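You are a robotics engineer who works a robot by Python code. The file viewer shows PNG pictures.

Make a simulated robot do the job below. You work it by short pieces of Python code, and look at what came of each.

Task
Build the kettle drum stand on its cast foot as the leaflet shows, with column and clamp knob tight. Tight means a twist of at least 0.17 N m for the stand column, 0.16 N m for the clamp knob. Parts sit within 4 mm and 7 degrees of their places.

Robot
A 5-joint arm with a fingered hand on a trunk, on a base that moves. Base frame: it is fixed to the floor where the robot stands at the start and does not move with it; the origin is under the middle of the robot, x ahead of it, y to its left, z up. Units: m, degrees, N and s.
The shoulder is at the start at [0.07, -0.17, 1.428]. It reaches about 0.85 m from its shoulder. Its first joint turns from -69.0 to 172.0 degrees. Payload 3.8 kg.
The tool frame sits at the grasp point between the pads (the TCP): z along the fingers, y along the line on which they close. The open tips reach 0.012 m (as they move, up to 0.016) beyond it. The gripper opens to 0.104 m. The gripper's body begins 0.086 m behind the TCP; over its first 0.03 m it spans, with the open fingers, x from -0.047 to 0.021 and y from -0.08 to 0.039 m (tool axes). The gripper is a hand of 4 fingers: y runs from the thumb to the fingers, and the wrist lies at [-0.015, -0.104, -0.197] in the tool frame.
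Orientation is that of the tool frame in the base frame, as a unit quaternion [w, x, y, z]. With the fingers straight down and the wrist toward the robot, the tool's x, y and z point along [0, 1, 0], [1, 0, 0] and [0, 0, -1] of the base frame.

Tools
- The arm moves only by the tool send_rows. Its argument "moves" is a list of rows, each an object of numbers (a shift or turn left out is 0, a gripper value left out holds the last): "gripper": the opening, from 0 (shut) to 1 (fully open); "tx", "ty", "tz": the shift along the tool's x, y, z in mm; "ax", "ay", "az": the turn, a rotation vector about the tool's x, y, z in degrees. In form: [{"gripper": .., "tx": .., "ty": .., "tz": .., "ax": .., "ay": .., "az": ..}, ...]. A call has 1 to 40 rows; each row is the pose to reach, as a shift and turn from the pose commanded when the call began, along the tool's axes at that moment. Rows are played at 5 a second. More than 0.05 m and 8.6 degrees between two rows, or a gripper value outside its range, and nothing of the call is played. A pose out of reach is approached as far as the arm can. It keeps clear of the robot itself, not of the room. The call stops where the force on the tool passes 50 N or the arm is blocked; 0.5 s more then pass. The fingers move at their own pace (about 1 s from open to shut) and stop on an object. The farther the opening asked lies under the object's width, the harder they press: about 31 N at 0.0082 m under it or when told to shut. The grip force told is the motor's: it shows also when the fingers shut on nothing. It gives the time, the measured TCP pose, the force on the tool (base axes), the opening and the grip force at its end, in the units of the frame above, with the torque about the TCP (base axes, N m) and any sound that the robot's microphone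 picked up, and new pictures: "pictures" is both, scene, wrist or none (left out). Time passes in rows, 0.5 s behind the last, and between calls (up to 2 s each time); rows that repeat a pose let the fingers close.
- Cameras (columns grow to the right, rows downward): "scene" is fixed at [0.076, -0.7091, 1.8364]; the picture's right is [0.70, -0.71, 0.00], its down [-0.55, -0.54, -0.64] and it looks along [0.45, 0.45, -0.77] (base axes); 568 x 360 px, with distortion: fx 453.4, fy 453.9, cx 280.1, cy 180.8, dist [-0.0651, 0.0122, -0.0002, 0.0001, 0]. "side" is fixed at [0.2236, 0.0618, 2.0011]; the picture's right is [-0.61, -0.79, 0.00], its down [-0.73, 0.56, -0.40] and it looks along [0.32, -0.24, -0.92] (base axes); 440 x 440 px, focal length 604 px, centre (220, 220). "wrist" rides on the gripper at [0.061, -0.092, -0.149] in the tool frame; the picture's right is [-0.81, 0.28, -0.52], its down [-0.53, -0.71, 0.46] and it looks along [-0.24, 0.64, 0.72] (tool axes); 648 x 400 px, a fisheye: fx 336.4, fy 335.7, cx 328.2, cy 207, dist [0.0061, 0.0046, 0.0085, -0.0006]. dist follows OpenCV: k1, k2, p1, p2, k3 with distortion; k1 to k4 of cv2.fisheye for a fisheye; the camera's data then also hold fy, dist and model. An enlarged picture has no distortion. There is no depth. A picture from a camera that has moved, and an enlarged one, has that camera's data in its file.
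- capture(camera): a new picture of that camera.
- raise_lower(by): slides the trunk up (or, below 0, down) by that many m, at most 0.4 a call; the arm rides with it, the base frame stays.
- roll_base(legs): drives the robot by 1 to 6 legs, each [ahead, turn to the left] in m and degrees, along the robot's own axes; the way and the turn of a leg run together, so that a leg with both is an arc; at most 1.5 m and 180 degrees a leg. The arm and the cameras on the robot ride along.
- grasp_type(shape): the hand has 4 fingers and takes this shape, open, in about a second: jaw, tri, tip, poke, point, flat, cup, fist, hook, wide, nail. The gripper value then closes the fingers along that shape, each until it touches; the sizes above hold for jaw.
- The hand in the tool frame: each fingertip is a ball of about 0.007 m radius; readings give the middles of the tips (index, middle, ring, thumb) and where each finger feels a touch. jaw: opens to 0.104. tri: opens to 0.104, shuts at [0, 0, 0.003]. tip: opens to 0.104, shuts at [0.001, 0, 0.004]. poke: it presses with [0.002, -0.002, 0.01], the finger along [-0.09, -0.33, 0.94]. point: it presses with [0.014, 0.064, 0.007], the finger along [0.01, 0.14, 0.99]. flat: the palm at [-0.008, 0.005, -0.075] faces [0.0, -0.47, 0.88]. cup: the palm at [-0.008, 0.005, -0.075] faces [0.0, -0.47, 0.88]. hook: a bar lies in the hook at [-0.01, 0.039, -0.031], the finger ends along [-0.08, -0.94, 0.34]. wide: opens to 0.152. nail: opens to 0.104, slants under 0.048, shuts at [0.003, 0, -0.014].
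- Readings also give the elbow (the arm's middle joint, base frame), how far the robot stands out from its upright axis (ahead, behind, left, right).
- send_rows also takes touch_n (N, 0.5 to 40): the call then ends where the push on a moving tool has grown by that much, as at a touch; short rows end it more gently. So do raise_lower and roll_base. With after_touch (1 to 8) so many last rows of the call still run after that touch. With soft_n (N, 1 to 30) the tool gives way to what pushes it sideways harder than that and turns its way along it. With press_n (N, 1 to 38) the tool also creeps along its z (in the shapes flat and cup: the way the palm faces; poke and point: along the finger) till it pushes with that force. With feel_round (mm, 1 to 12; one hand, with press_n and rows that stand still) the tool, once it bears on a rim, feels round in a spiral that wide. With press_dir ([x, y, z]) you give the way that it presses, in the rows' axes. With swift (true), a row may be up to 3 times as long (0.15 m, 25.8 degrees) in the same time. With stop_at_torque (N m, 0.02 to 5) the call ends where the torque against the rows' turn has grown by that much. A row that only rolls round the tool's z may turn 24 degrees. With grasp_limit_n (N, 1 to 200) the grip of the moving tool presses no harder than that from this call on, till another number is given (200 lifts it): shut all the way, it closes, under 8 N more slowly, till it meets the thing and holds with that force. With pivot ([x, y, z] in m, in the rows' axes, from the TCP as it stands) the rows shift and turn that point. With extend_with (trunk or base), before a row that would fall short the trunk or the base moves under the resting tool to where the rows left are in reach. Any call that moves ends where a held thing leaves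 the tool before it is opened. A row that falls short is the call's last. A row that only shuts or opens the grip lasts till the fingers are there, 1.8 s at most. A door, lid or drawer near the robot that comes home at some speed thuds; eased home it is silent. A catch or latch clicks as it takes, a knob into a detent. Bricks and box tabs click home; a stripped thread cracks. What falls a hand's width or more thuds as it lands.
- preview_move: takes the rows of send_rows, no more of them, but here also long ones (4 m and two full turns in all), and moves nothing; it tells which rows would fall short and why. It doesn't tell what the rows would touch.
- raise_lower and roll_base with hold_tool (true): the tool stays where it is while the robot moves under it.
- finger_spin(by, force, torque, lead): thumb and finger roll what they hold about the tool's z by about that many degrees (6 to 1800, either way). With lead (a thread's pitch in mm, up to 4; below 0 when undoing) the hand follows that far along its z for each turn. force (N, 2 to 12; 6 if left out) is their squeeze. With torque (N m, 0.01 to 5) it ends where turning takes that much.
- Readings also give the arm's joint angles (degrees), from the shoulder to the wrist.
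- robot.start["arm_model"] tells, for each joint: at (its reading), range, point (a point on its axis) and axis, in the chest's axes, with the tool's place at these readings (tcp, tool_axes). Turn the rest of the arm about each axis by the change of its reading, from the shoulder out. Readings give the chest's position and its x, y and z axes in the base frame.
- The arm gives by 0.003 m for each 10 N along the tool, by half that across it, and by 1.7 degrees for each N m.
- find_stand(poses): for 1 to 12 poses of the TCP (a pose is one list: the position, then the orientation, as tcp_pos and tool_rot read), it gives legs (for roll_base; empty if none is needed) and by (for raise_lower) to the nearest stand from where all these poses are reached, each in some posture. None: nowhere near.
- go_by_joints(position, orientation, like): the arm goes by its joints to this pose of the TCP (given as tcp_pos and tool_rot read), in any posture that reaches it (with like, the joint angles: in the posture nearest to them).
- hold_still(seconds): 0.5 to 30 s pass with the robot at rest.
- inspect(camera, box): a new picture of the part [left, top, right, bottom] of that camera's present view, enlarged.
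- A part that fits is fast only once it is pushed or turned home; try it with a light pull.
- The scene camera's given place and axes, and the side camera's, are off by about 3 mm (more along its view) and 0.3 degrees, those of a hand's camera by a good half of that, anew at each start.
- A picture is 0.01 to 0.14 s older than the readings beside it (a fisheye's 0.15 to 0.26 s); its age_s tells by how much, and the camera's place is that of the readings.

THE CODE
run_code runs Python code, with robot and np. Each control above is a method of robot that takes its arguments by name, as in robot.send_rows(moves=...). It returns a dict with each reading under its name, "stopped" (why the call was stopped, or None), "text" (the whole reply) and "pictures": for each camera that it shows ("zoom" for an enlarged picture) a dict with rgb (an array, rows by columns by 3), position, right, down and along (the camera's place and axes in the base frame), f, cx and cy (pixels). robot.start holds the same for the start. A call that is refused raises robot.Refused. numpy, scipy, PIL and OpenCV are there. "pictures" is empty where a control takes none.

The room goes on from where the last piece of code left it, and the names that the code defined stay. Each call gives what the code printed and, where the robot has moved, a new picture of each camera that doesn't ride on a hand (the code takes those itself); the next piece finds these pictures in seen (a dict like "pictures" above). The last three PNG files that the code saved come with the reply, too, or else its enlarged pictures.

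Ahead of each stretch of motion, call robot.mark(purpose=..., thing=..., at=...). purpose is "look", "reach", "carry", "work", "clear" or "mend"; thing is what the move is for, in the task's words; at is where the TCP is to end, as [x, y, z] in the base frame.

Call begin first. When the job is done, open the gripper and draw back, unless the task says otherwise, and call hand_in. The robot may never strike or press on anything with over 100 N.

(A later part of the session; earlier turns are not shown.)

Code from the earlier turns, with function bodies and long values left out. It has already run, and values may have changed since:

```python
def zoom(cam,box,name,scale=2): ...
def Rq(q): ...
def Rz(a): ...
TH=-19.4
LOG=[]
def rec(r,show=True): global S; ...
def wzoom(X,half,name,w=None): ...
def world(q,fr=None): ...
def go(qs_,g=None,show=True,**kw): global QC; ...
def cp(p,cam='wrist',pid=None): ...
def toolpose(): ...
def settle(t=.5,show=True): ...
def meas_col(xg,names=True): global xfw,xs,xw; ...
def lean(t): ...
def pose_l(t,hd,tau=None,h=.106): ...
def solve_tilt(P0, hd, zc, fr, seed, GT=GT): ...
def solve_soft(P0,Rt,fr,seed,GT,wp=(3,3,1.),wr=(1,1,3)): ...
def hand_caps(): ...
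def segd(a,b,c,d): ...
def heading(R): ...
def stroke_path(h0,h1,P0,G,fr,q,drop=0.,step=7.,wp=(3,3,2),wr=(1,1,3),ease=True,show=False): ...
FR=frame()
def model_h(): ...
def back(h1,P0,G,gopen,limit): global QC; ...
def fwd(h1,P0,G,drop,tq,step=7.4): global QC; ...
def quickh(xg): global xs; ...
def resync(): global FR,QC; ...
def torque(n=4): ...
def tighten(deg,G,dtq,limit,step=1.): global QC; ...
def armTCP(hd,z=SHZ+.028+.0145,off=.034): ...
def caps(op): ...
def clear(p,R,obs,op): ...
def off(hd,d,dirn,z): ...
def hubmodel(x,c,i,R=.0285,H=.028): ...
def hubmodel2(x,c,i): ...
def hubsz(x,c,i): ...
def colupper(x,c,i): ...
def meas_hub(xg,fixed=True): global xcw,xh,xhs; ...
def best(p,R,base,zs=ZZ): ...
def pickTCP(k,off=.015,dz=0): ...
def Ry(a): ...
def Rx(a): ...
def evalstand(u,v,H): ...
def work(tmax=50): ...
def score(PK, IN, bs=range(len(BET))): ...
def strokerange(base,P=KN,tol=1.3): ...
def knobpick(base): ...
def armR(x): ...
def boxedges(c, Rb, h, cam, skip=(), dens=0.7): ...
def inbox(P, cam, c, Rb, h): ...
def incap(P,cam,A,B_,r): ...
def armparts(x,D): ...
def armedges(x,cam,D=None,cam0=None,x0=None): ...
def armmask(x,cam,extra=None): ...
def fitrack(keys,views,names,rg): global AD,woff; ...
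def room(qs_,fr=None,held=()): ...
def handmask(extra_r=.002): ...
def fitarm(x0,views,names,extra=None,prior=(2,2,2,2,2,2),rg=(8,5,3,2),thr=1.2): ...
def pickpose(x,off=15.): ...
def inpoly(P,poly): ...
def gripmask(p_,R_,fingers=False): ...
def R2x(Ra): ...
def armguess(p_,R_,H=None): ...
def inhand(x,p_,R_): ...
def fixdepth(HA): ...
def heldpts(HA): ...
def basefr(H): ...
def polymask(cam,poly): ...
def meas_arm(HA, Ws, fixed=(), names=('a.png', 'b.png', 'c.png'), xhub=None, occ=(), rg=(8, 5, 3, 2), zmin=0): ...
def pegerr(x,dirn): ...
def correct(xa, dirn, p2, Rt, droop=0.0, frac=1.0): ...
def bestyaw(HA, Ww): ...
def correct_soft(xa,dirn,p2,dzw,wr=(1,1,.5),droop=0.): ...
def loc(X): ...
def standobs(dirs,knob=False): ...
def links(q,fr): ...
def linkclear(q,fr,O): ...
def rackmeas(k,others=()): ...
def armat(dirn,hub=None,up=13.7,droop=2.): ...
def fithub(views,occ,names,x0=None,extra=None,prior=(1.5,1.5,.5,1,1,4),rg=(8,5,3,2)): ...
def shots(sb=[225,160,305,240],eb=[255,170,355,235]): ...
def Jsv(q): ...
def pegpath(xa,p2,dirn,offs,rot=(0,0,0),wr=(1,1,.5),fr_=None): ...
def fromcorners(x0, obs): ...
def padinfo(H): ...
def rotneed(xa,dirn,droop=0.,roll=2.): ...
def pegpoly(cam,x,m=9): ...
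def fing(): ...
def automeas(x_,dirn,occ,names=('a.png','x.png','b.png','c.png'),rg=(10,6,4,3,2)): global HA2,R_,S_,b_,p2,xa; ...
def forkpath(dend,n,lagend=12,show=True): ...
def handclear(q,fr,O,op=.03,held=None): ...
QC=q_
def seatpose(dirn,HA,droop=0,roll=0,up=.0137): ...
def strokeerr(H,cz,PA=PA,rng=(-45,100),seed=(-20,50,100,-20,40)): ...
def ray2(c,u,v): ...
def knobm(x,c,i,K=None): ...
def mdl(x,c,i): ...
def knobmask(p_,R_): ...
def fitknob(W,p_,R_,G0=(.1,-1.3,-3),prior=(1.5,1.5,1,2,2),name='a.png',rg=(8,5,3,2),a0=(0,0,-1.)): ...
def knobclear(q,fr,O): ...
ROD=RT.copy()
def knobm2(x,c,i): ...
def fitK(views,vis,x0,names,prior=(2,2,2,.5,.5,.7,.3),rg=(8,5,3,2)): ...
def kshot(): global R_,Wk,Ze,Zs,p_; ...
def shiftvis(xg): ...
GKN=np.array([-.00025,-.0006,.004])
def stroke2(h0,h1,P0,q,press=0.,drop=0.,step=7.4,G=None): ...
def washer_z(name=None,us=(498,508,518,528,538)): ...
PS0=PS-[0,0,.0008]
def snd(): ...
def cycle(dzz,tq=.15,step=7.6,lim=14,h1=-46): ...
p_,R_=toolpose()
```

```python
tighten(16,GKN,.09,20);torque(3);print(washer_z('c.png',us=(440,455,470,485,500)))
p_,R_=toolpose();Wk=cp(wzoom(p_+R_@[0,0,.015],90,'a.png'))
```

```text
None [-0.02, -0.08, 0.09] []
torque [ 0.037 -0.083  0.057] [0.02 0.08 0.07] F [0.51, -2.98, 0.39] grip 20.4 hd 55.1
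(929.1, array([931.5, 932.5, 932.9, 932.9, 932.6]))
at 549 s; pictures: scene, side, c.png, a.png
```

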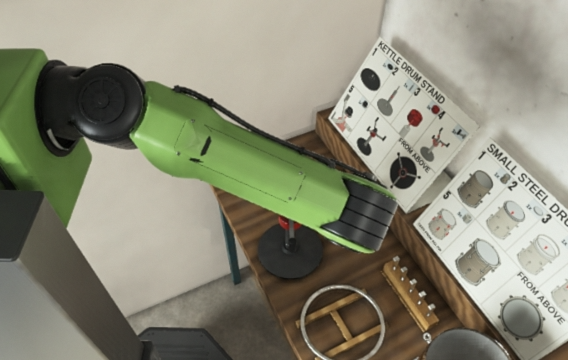

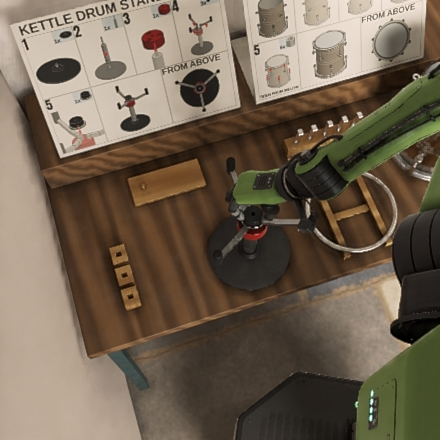

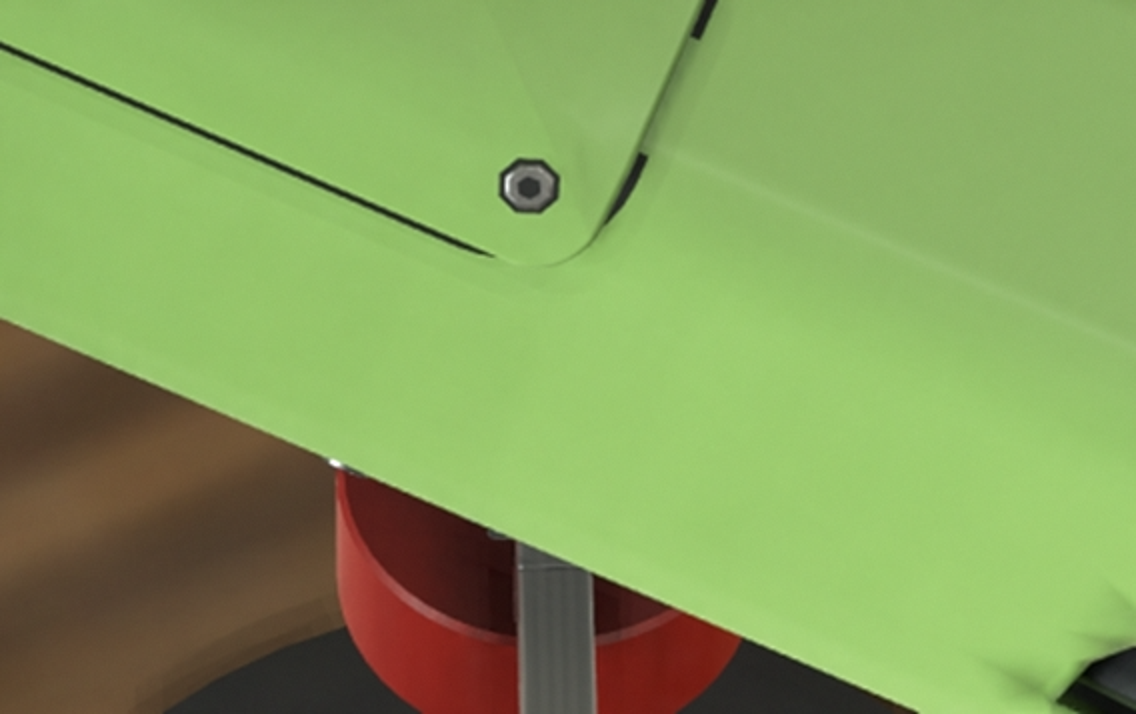

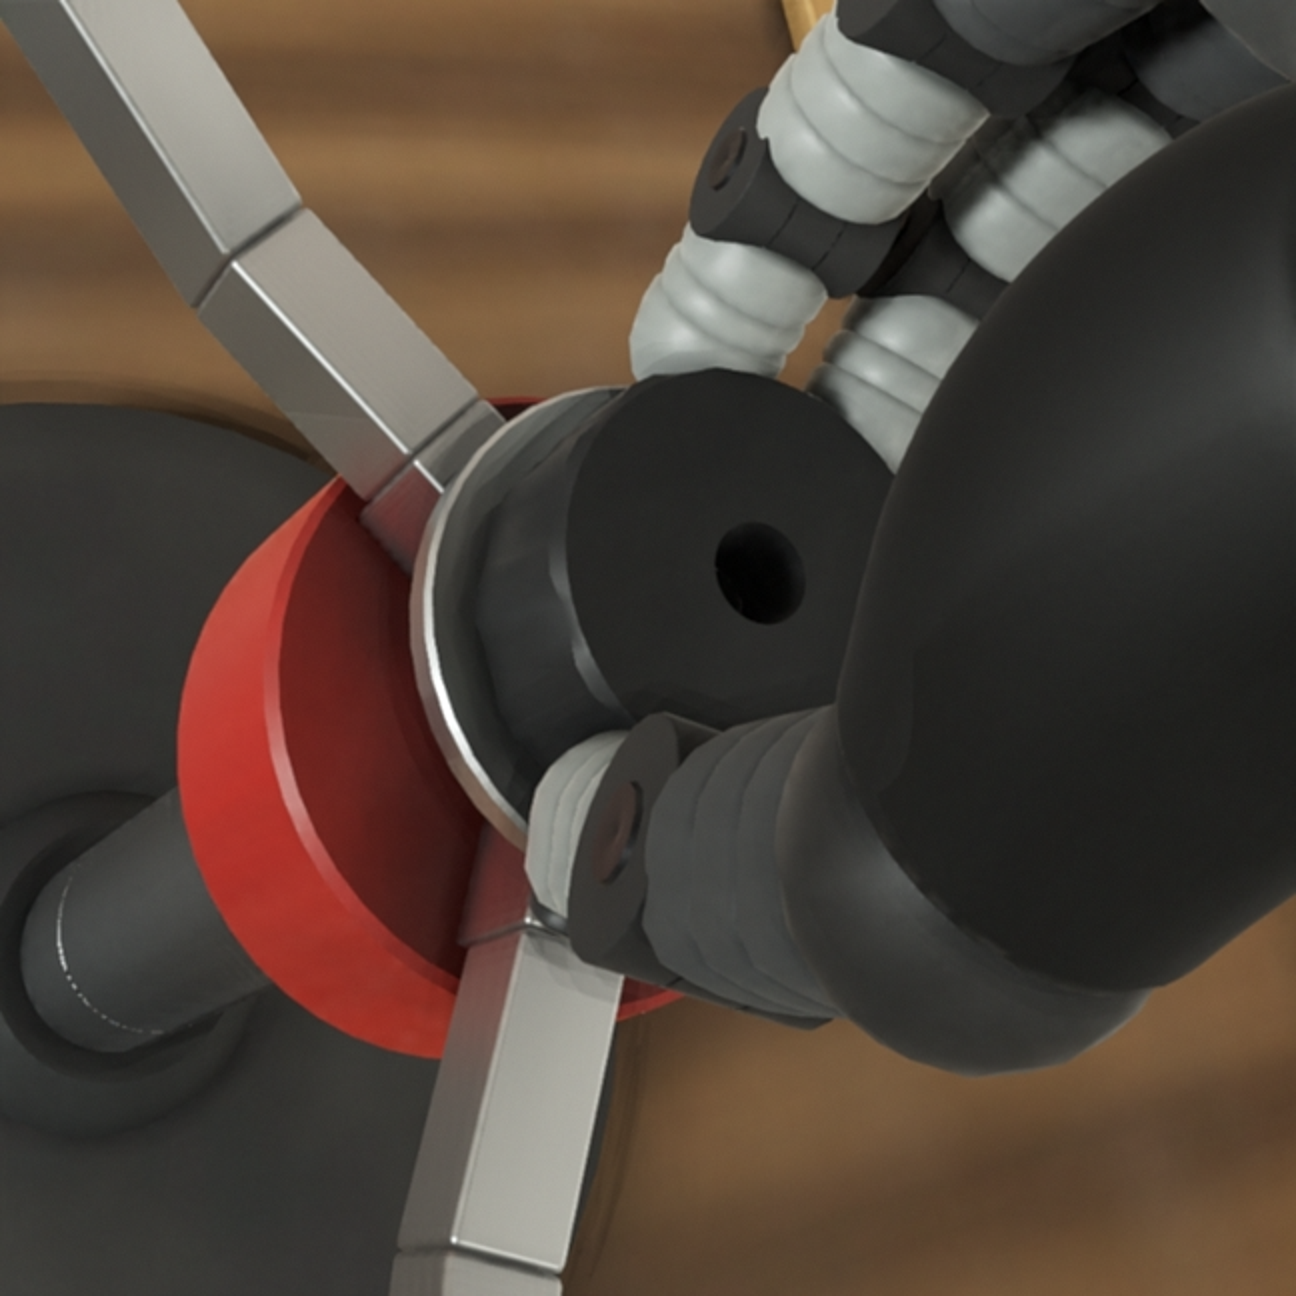

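```python
for r in LOG[-8:]:
    print(r['time'],r['wrist_torque'],r['contact_force'],r['grip_width'],r['gripper_force'],r.get('touch'),[k for k in r if k not in LOG[3]],r['stopped'])
print(LOG[-4]['text'])
print(set(k for r in LOG for k in r))
Zs=cp(zoom('side',[235,200,275,240],'b.png'),'side')
W1=cp(wzoom(np.r_[ROD[:2],.932]+Rz(TH+125)@[.022,0,0],28,'a.png'));W2=cp(wzoom(np.r_[ROD[:2],.932]+Rz(TH-115)@[.022,0,0],28,'c.png'))
```

```text
540.5 [-0.01, 0.02, -0.07] [-0.1, -1.0, -0.8] 0.0287 13.9 [[0.0075, 0.0155, 0.0047], [-0.0079, 0.0159, 0.0025], None, [-0.0013, -0.0193, 0.0037]] ['touch', "joints allow a turn about the tool's z of"] None
542.1 [0.1, -0.09, 0.15] [-1.0, -0.2, 1.0] 0.0282 14.1 [[0.0066, 0.015, 0.0038], [-0.0081, 0.0154, 0.0028], None, [-0.002, -0.0192, 0.0028]] ['touch', "joints allow a turn about the tool's z of", 'stopped in row 5'] stopped in row 5: the torque grew by the amount asked; the commanded pose is now the measured one
542.7 [0.06, -0.07, 0.19] [-1.1, 0.8, -0.4] 0.0284 13.9 [[0.0067, 0.0147, 0.0029], [-0.0081, 0.0166, 0.0031], None, [-0.0004, -0.0199, 0.0029]] ['mean force', 'touch'] None
543.2 [0.06, -0.06, 0.16] [-0.2, 1.0, 0.3] 0.0284 14.0 [[0.0068, 0.0147, 0.0027], [-0.0077, 0.0161, 0.0027], None, [-0.0009, -0.0199, 0.0032]] ['mean force', 'touch'] None
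547.8 [-0.02, -0.08, 0.09] [-0.2, -3.3, 0.8] 0.027 20.5 [[0.0066, 0.0149, 0.0038], [-0.0086, 0.0161, 0.0028], None, [-0.0007, -0.0207, 0.0033]] ['touch', "joints allow a turn about the tool's z of"] None
548.3 [0.04, -0.08, 0.02] [0.7, -2.8, -0.2] 0.027 20.5 [[0.0068, 0.0144, 0.0032], [-0.008, 0.0164, 0.003], None, [-0.0003, -0.02, 0.0035]] ['mean force', 'touch'] None
548.8 [0.04, -0.08, 0.08] [0.1, -3.1, 0.8] 0.027 20.5 [[0.0067, 0.0155, 0.0041], [-0.0075, 0.0163, 0.003], None, [-0.0004, -0.0205, 0.0029]] ['mean force', 'touch'] None
549.3 [0.03, -0.09, 0.07] [0.3, -3.0, 0.5] 0.027 20.4 [[0.0075, 0.0148, 0.0038], [-0.0079, 0.0158, 0.0027], None, [0.0007, -0.0197, 0.0032]] ['mean force', 'touch'] None
time: 547.8
tcp_pos: [0.5563, -0.2686, 0.9482]
tool_rot: [0.001, 0.456, 0.89, -0.005]
contact_force: [-0.2, -3.3, 0.8]
wrist_torque: [-0.02, -0.08, 0.09]
grip_width: 0.027
gripper_force: 20.5
shape: tri
fingertips: [[0.0098, 0.019, 0.0028], [-0.0082, 0.0201, 0.0035], [-0.025, -0.0056, -0.0647], [0.0008, -0.0239, 0.0029]]
touch: [[0.0066, 0.0149, 0.0038], [-0.0086, 0.0161, 0.0028], -, [-0.0007, -0.0207, 0.0033]]
joint angles: [-51.7, 67.1, 0.0, 113.9, 0.0, -29.3, 73.0]
elbow: [0.3974, -0.5349, 1.3381]
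joints allow a turn about the tool's z of: [40.0, -10.0]
trunk travel left (down, up): [-0.896, 0.044]
robot x, y, heading: [0.0747, -0.1758, 43.5]
stands out: [0.341, 0.272, 0.309, 0.558]
chest position: [0.0752, -0.1733, 1.4437]
chest axes: [[0.7237, 0.6901, 0.0004], [-0.6901, 0.7237, 0.0006], [0.0001, -0.0006, 1.0]]
{'wrist_torque', 'contact_force', 'gripper_force', 'tool_rot', 'tcp_pos', 'text', 'joint angles', 'stopped in row 4', 'mean force', "joints allow a turn about the tool's z of", 'chest position', 'stands out', 'fingers rolled', 'stopped', 'trunk travel left (down, up)', 'out of reach, approached as far as the arm can', 'robot x, y, heading', 'chest axes', 'fingertips', 'stopped in row 5', 'elbow', 'touch', 'strokes', 'stopped in row 10', 'grip_width', 'time', 'stopped in row 16', 'shape'}
at 549 s; pictures: b.png, a.png, c.png
```

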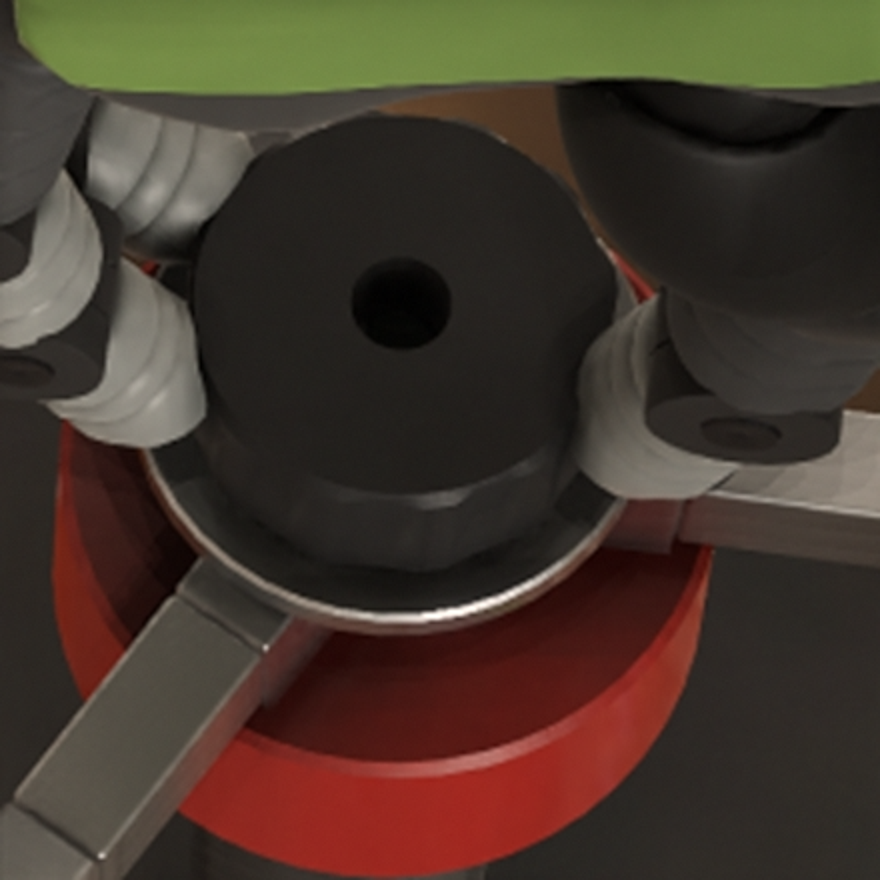

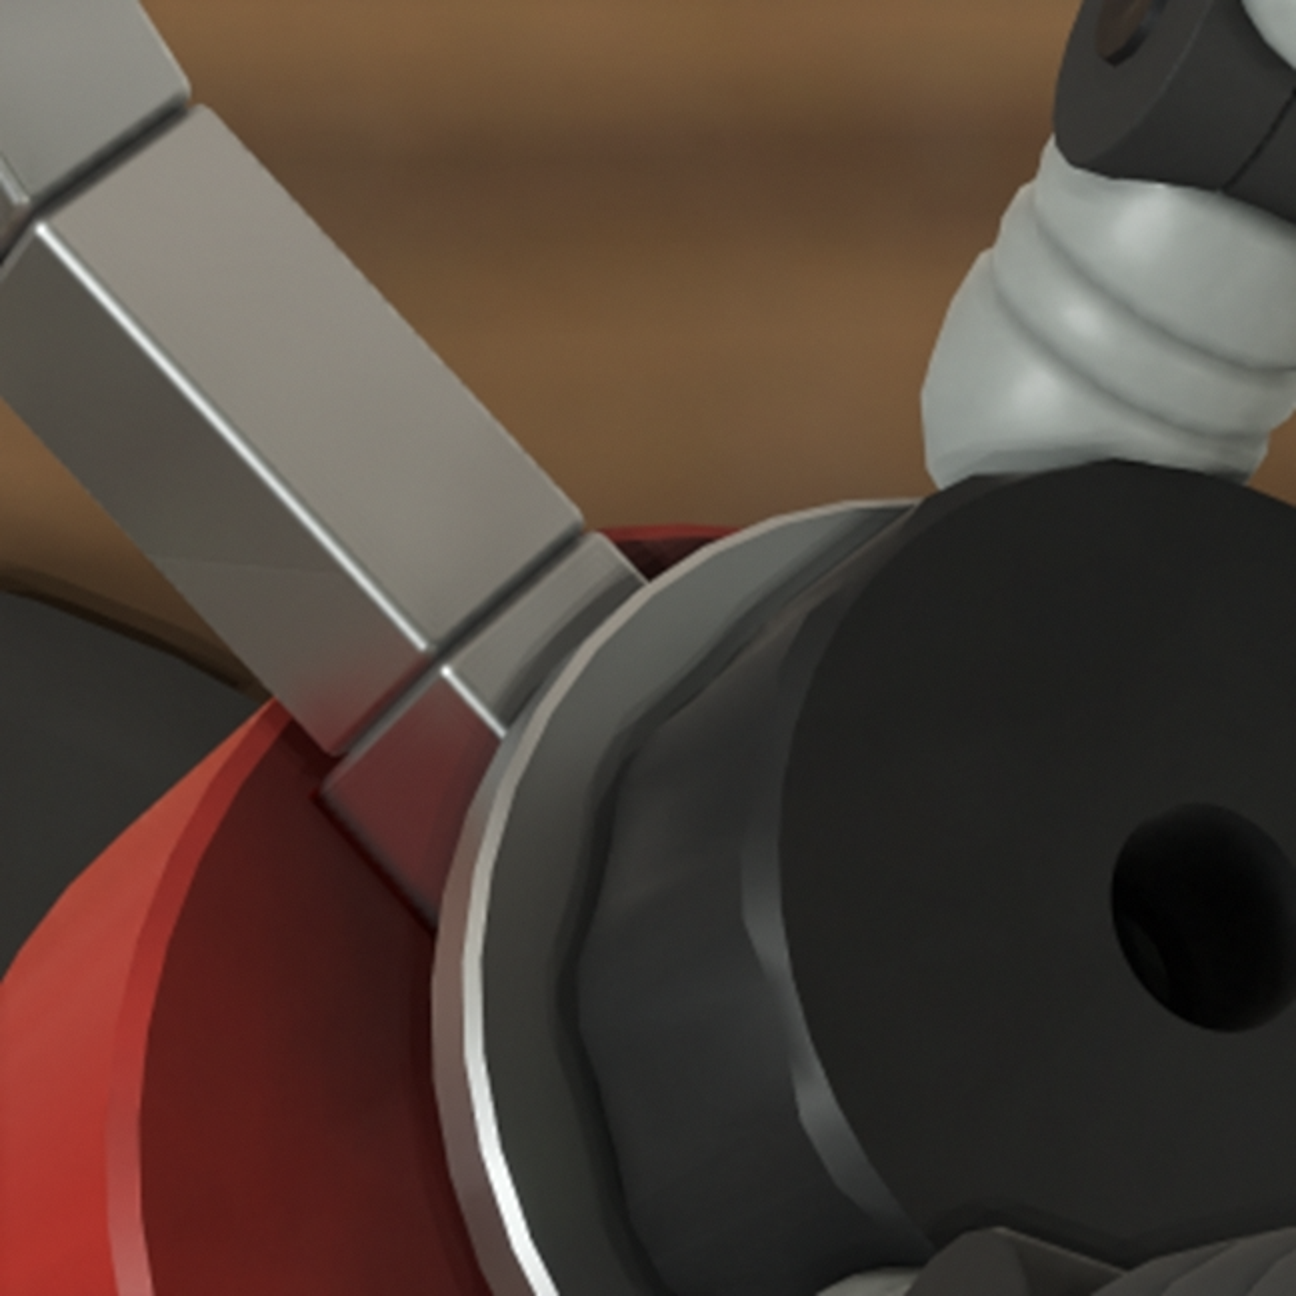

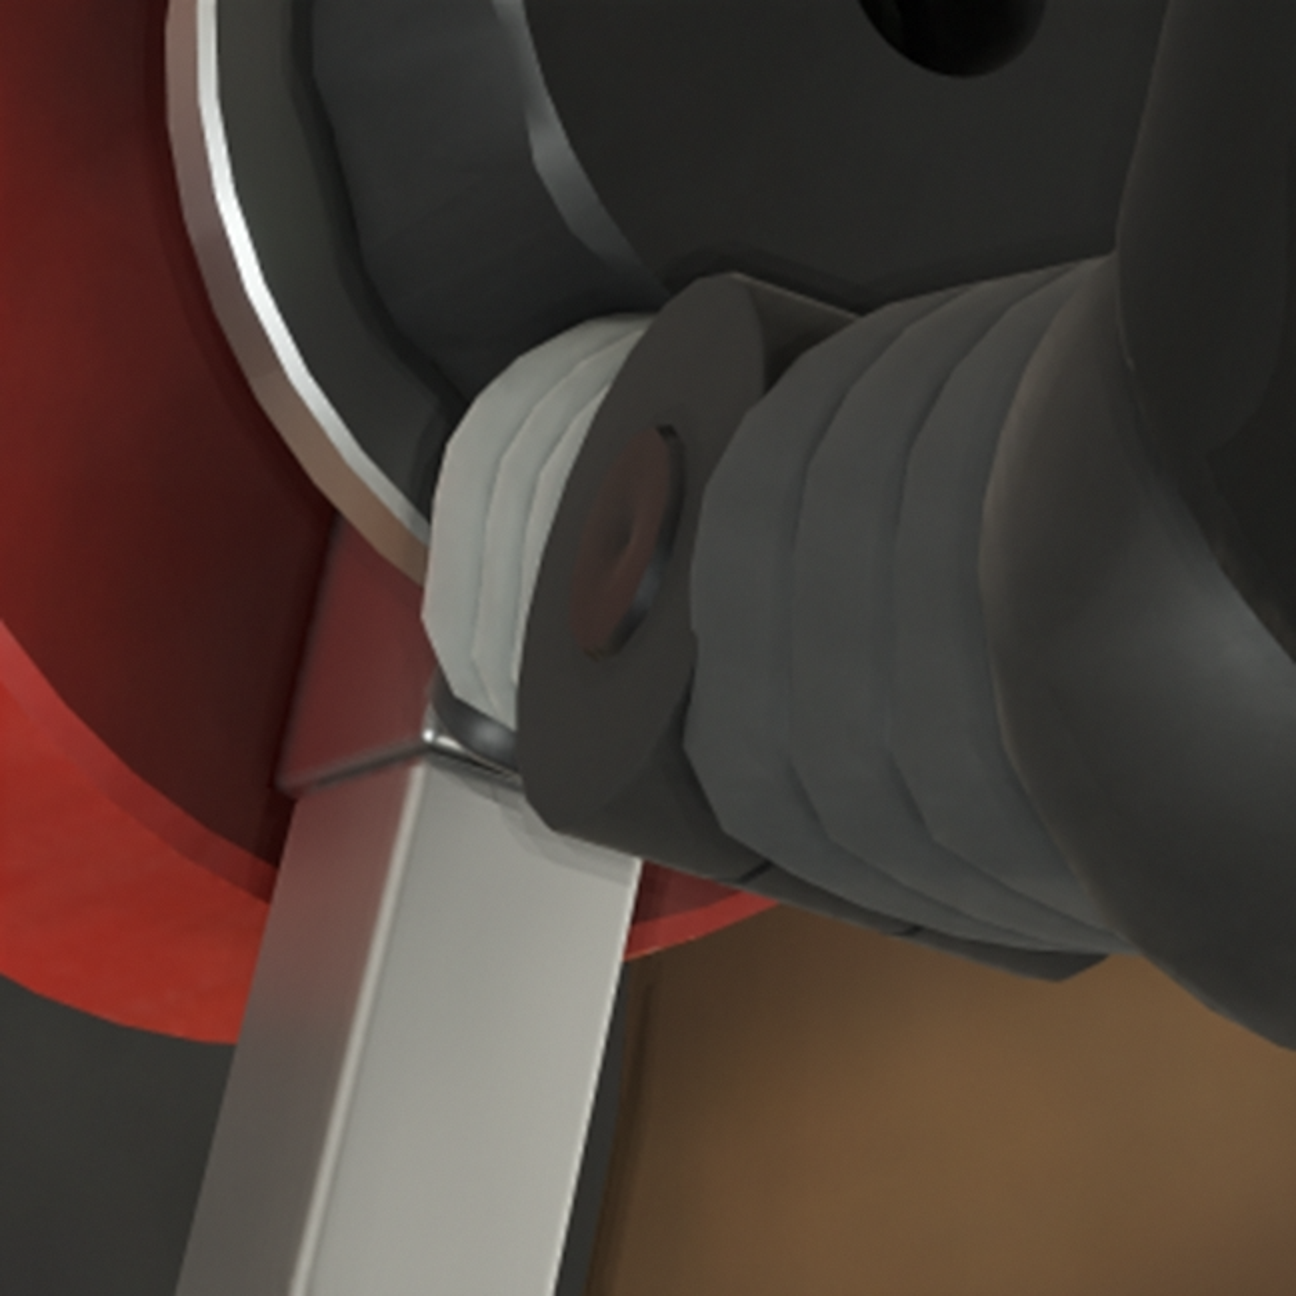

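```python
resync();pc_,Rc_=world(QC,FR);P1=pc_+Rc_@GKN+np.array([.0001,-.0014,0]);print(P1,PS0-[0,0,.0026])
pth,Es=stroke2(model_h(),-46,P1,QC,drop=.0003,step=5.);print(Es.round(1)[::4])
go(pth,show=False,stop_at_torque=.14)
if S['stopped']: resync()
print(S['text']);print(washer_z('c.png'))
p_,R_=toolpose();Wk=cp(wzoom(p_+R_@[0,0,.015],90,'a.png'))
```

```text
[ 0.5561 -0.2706  0.9442] [ 0.5561 -0.2704  0.9448]
[[ 0.   0.  -0.  -0.5  0.6 -0. ]
 [ 0.   0.  -0.  -0.2  0.4 -0. ]
 [ 0.   0.   0.   0.1  0.8  0. ]
 [ 0.  -0.   0.   0.9  1.8  0. ]
 [ 0.  -0.   0.1  2.   2.2  0. ]
 [ 0.  -0.   0.   2.2  1.7 -0. ]]
!! joints differ [-19.6125  13.5083   7.5609  37.7104 -26.2275] stopped in row 13: the torque grew by the amount asked; the commanded pose is now the measured one
time: 552.2
tcp_pos: [0.5586, -0.2706, 0.9474]
tool_rot: [-0.01, 0.781, 0.625, -0.005]
contact_force: [-3.8, 4.9, -0.1]
wrist_torque: [0.01, -0.12, 0.25]
grip_width: 0.0262
gripper_force: 20.1
shape: tri
fingertips: [[0.0094, 0.0182, 0.0021], [-0.009, 0.0206, 0.003], [-0.025, -0.0056, -0.0647], [-0.0023, -0.0246, 0.003]]
touch: [[0.006, 0.0146, 0.0034], [-0.0067, 0.0173, 0.003], -, [-0.0033, -0.0203, 0.003]]
joint angles: [-35.8, 46.0, 0.0, 120.0, 0.0, -72.1, 88.2]
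elbow: [0.3286, -0.503, 1.2366]
joints allow a turn about the tool's z of: [0.0, -10.0]
trunk travel left (down, up): [-0.896, 0.044]
robot x, y, heading: [0.0747, -0.1758, 43.5]
stands out: [0.326, 0.272, 0.309, 0.491]
chest position: [0.074, -0.1726, 1.4437]
chest axes: [[0.7237, 0.6902, 0.0], [-0.6902, 0.7237, -0.0003], [-0.0002, 0.0002, 1.0]]
stopped in row 13: the torque grew by the amount asked; the commanded pose is now the measured one
(933.66, array([939.9, 938.4, 937.2, 935.9, 935. ]))
at 552 s; pictures: scene, side, c.png, a.png
```

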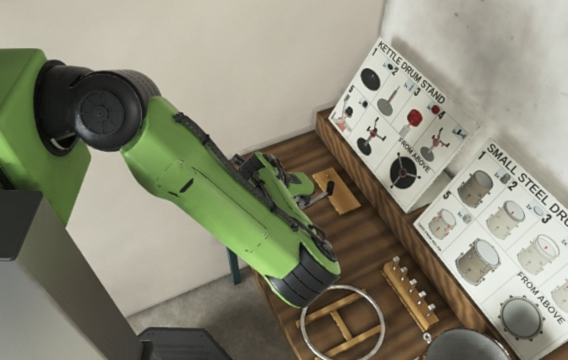

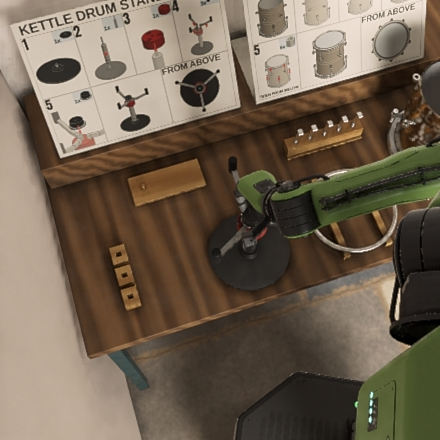

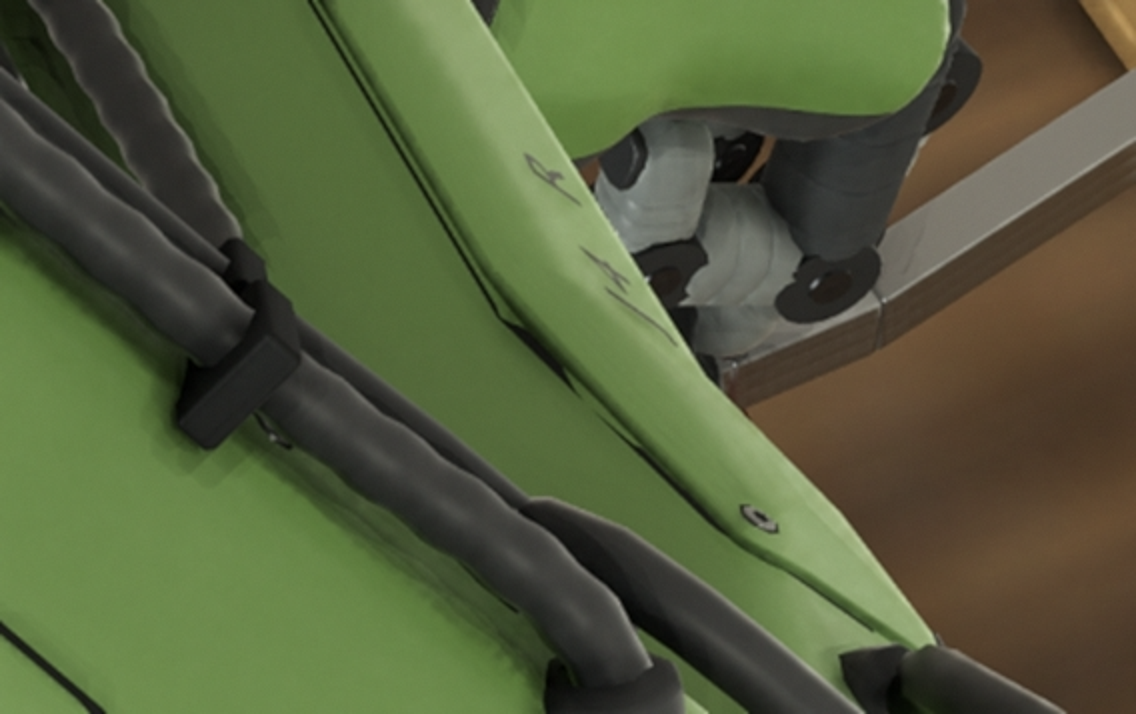

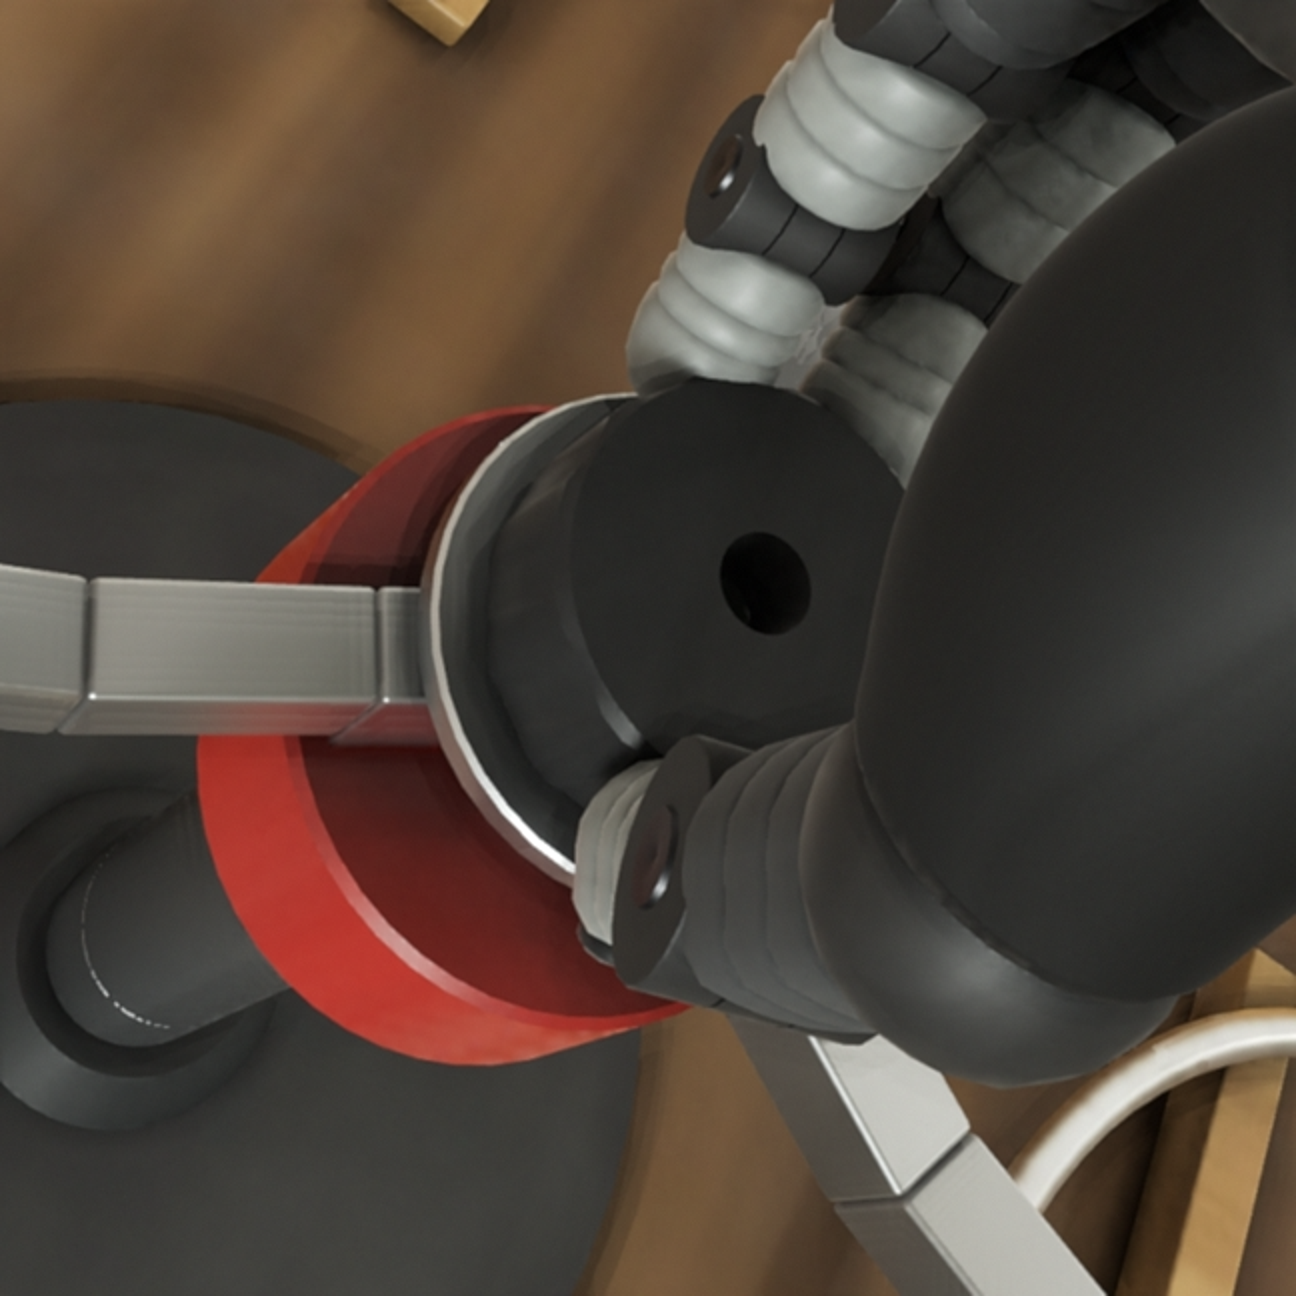

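```python
W1=cp(wzoom(np.r_[ROD[:2],.932]+Rz(TH+125)@[.022,0,0],22,'a.png'))
Zs=cp(zoom('side',[200,150,325,275],'b.png'),'side');Ze=cp(zoom('scene',[285,180,345,220],'c.png'),'scene')
print(S['touch'],S['fingertips']);print([ (p_+R_@np.array(t)).round(4) for t in S['fingertips']])
```

```text
[[0.006, 0.0146, 0.0034], [-0.0067, 0.0173, 0.003], None, [-0.0033, -0.0203, 0.003]] [[0.0094, 0.0182, 0.0021], [-0.009, 0.0206, 0.003], [-0.025, -0.0056, -0.0647], [-0.0023, -0.0246, 0.003]]
[array([ 0.579 , -0.2651,  0.9473]), array([ 0.5773, -0.2836,  0.9463]), array([ 0.5497, -0.294 ,  1.0145]), array([ 0.5347, -0.2672,  0.9473])]
at 552 s; pictures: a.png, b.png, c.png
```

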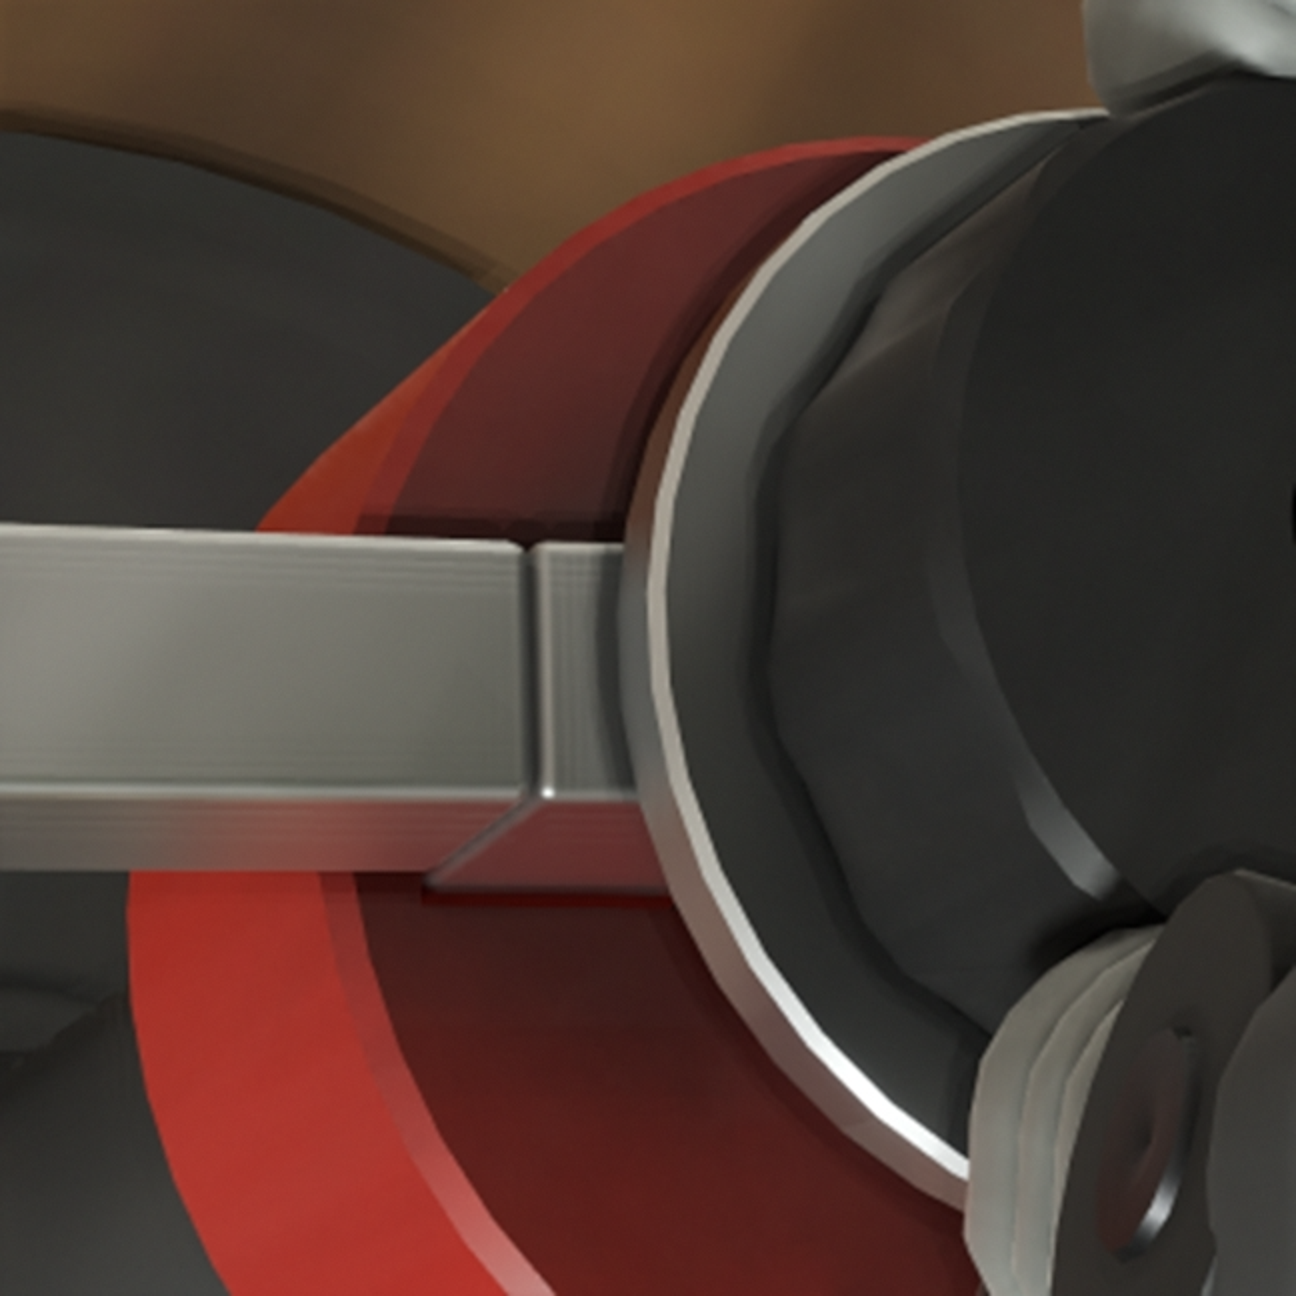

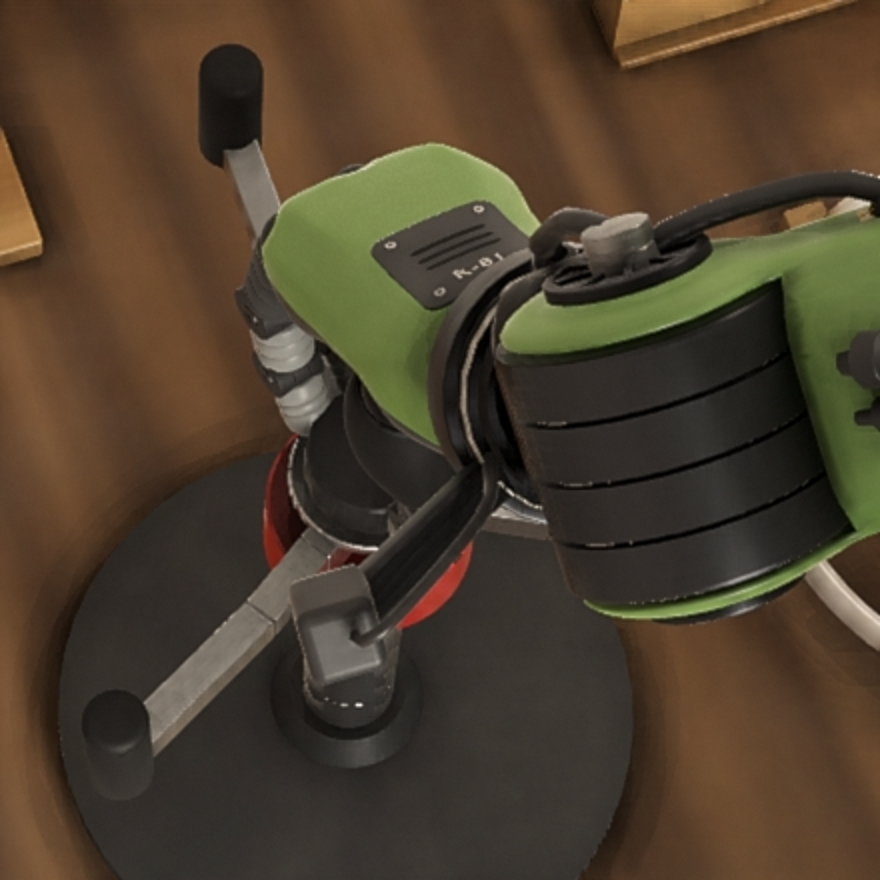

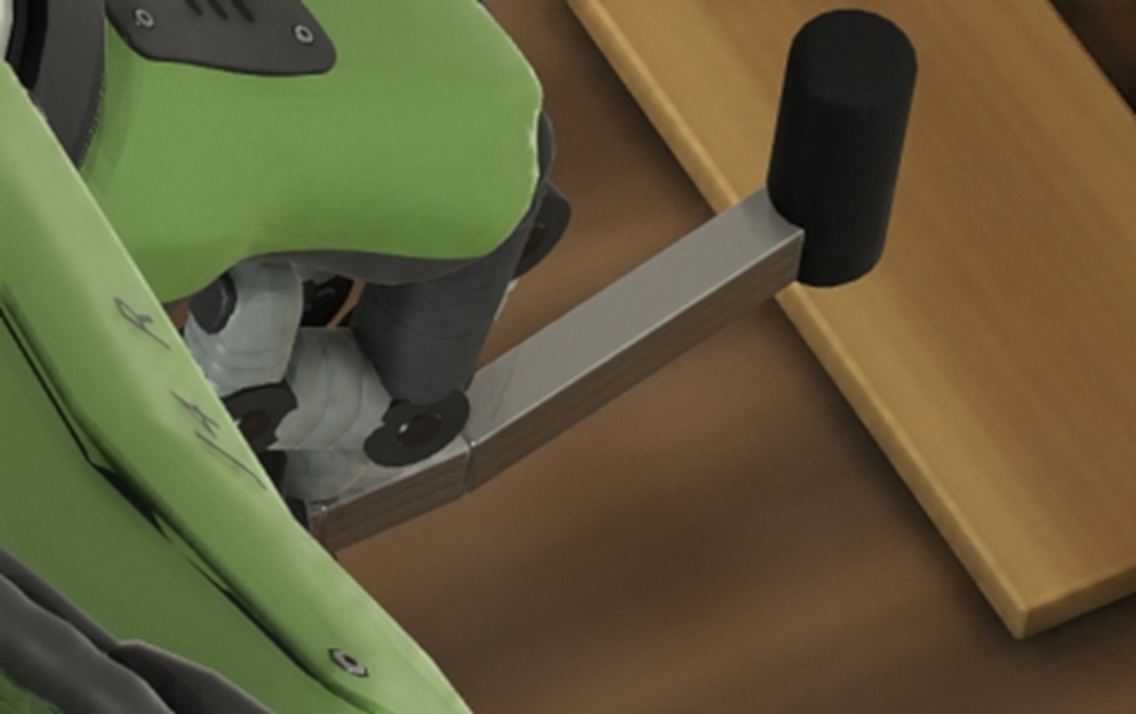

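```python
T1=torque(2)
resync();pc_,Rc_=world(QC,FR);Fm=np.array(S['mean force']);Pp=pc_+Rc_@GKN;h0_=heading(Rc_);out=[];q=QC
for d in np.arange(1,12.1,1):
    q,e=solve_soft(Pp+np.r_[Fm[:2],0]*.00015*min(1,d/4),Rz(-d)@Rc_,FR,q,GKN);out.append(q)
go(out,show=False,stop_at_torque=.08);print(S['stopped'],S['wrist_torque'],S['contact_force'],snd());resync();T2=torque(3)
Zs=cp(zoom('side',[200,150,325,275],'b.png'),'side');p_,R_=toolpose();Wk=cp(wzoom(p_+R_@[0,0,.015],90,'a.png'))
```

```text
torque [-0.005 -0.085  0.29 ] [0.26 0.32] F [-2.59, 2.68, -0.08] grip 20.2 hd 6.7
!! joints differ [-1.9607  1.618   0.2205  3.9214 -1.8576] stopped in row 10: the torque grew by the amount asked; the commanded pose is now the measured one
stopped in row 10: the torque grew by the amount asked; the commanded pose is now the measured one [-0.04, -0.08, 0.35] [-3.2, 2.1, -0.1] []
torque [-0.01  -0.073  0.353] [0.35 0.33 0.38] F [-3.01, 1.56, -0.29] grip 20.0 hd -0.3
at 557 s; pictures: scene, side, b.png, a.png
```

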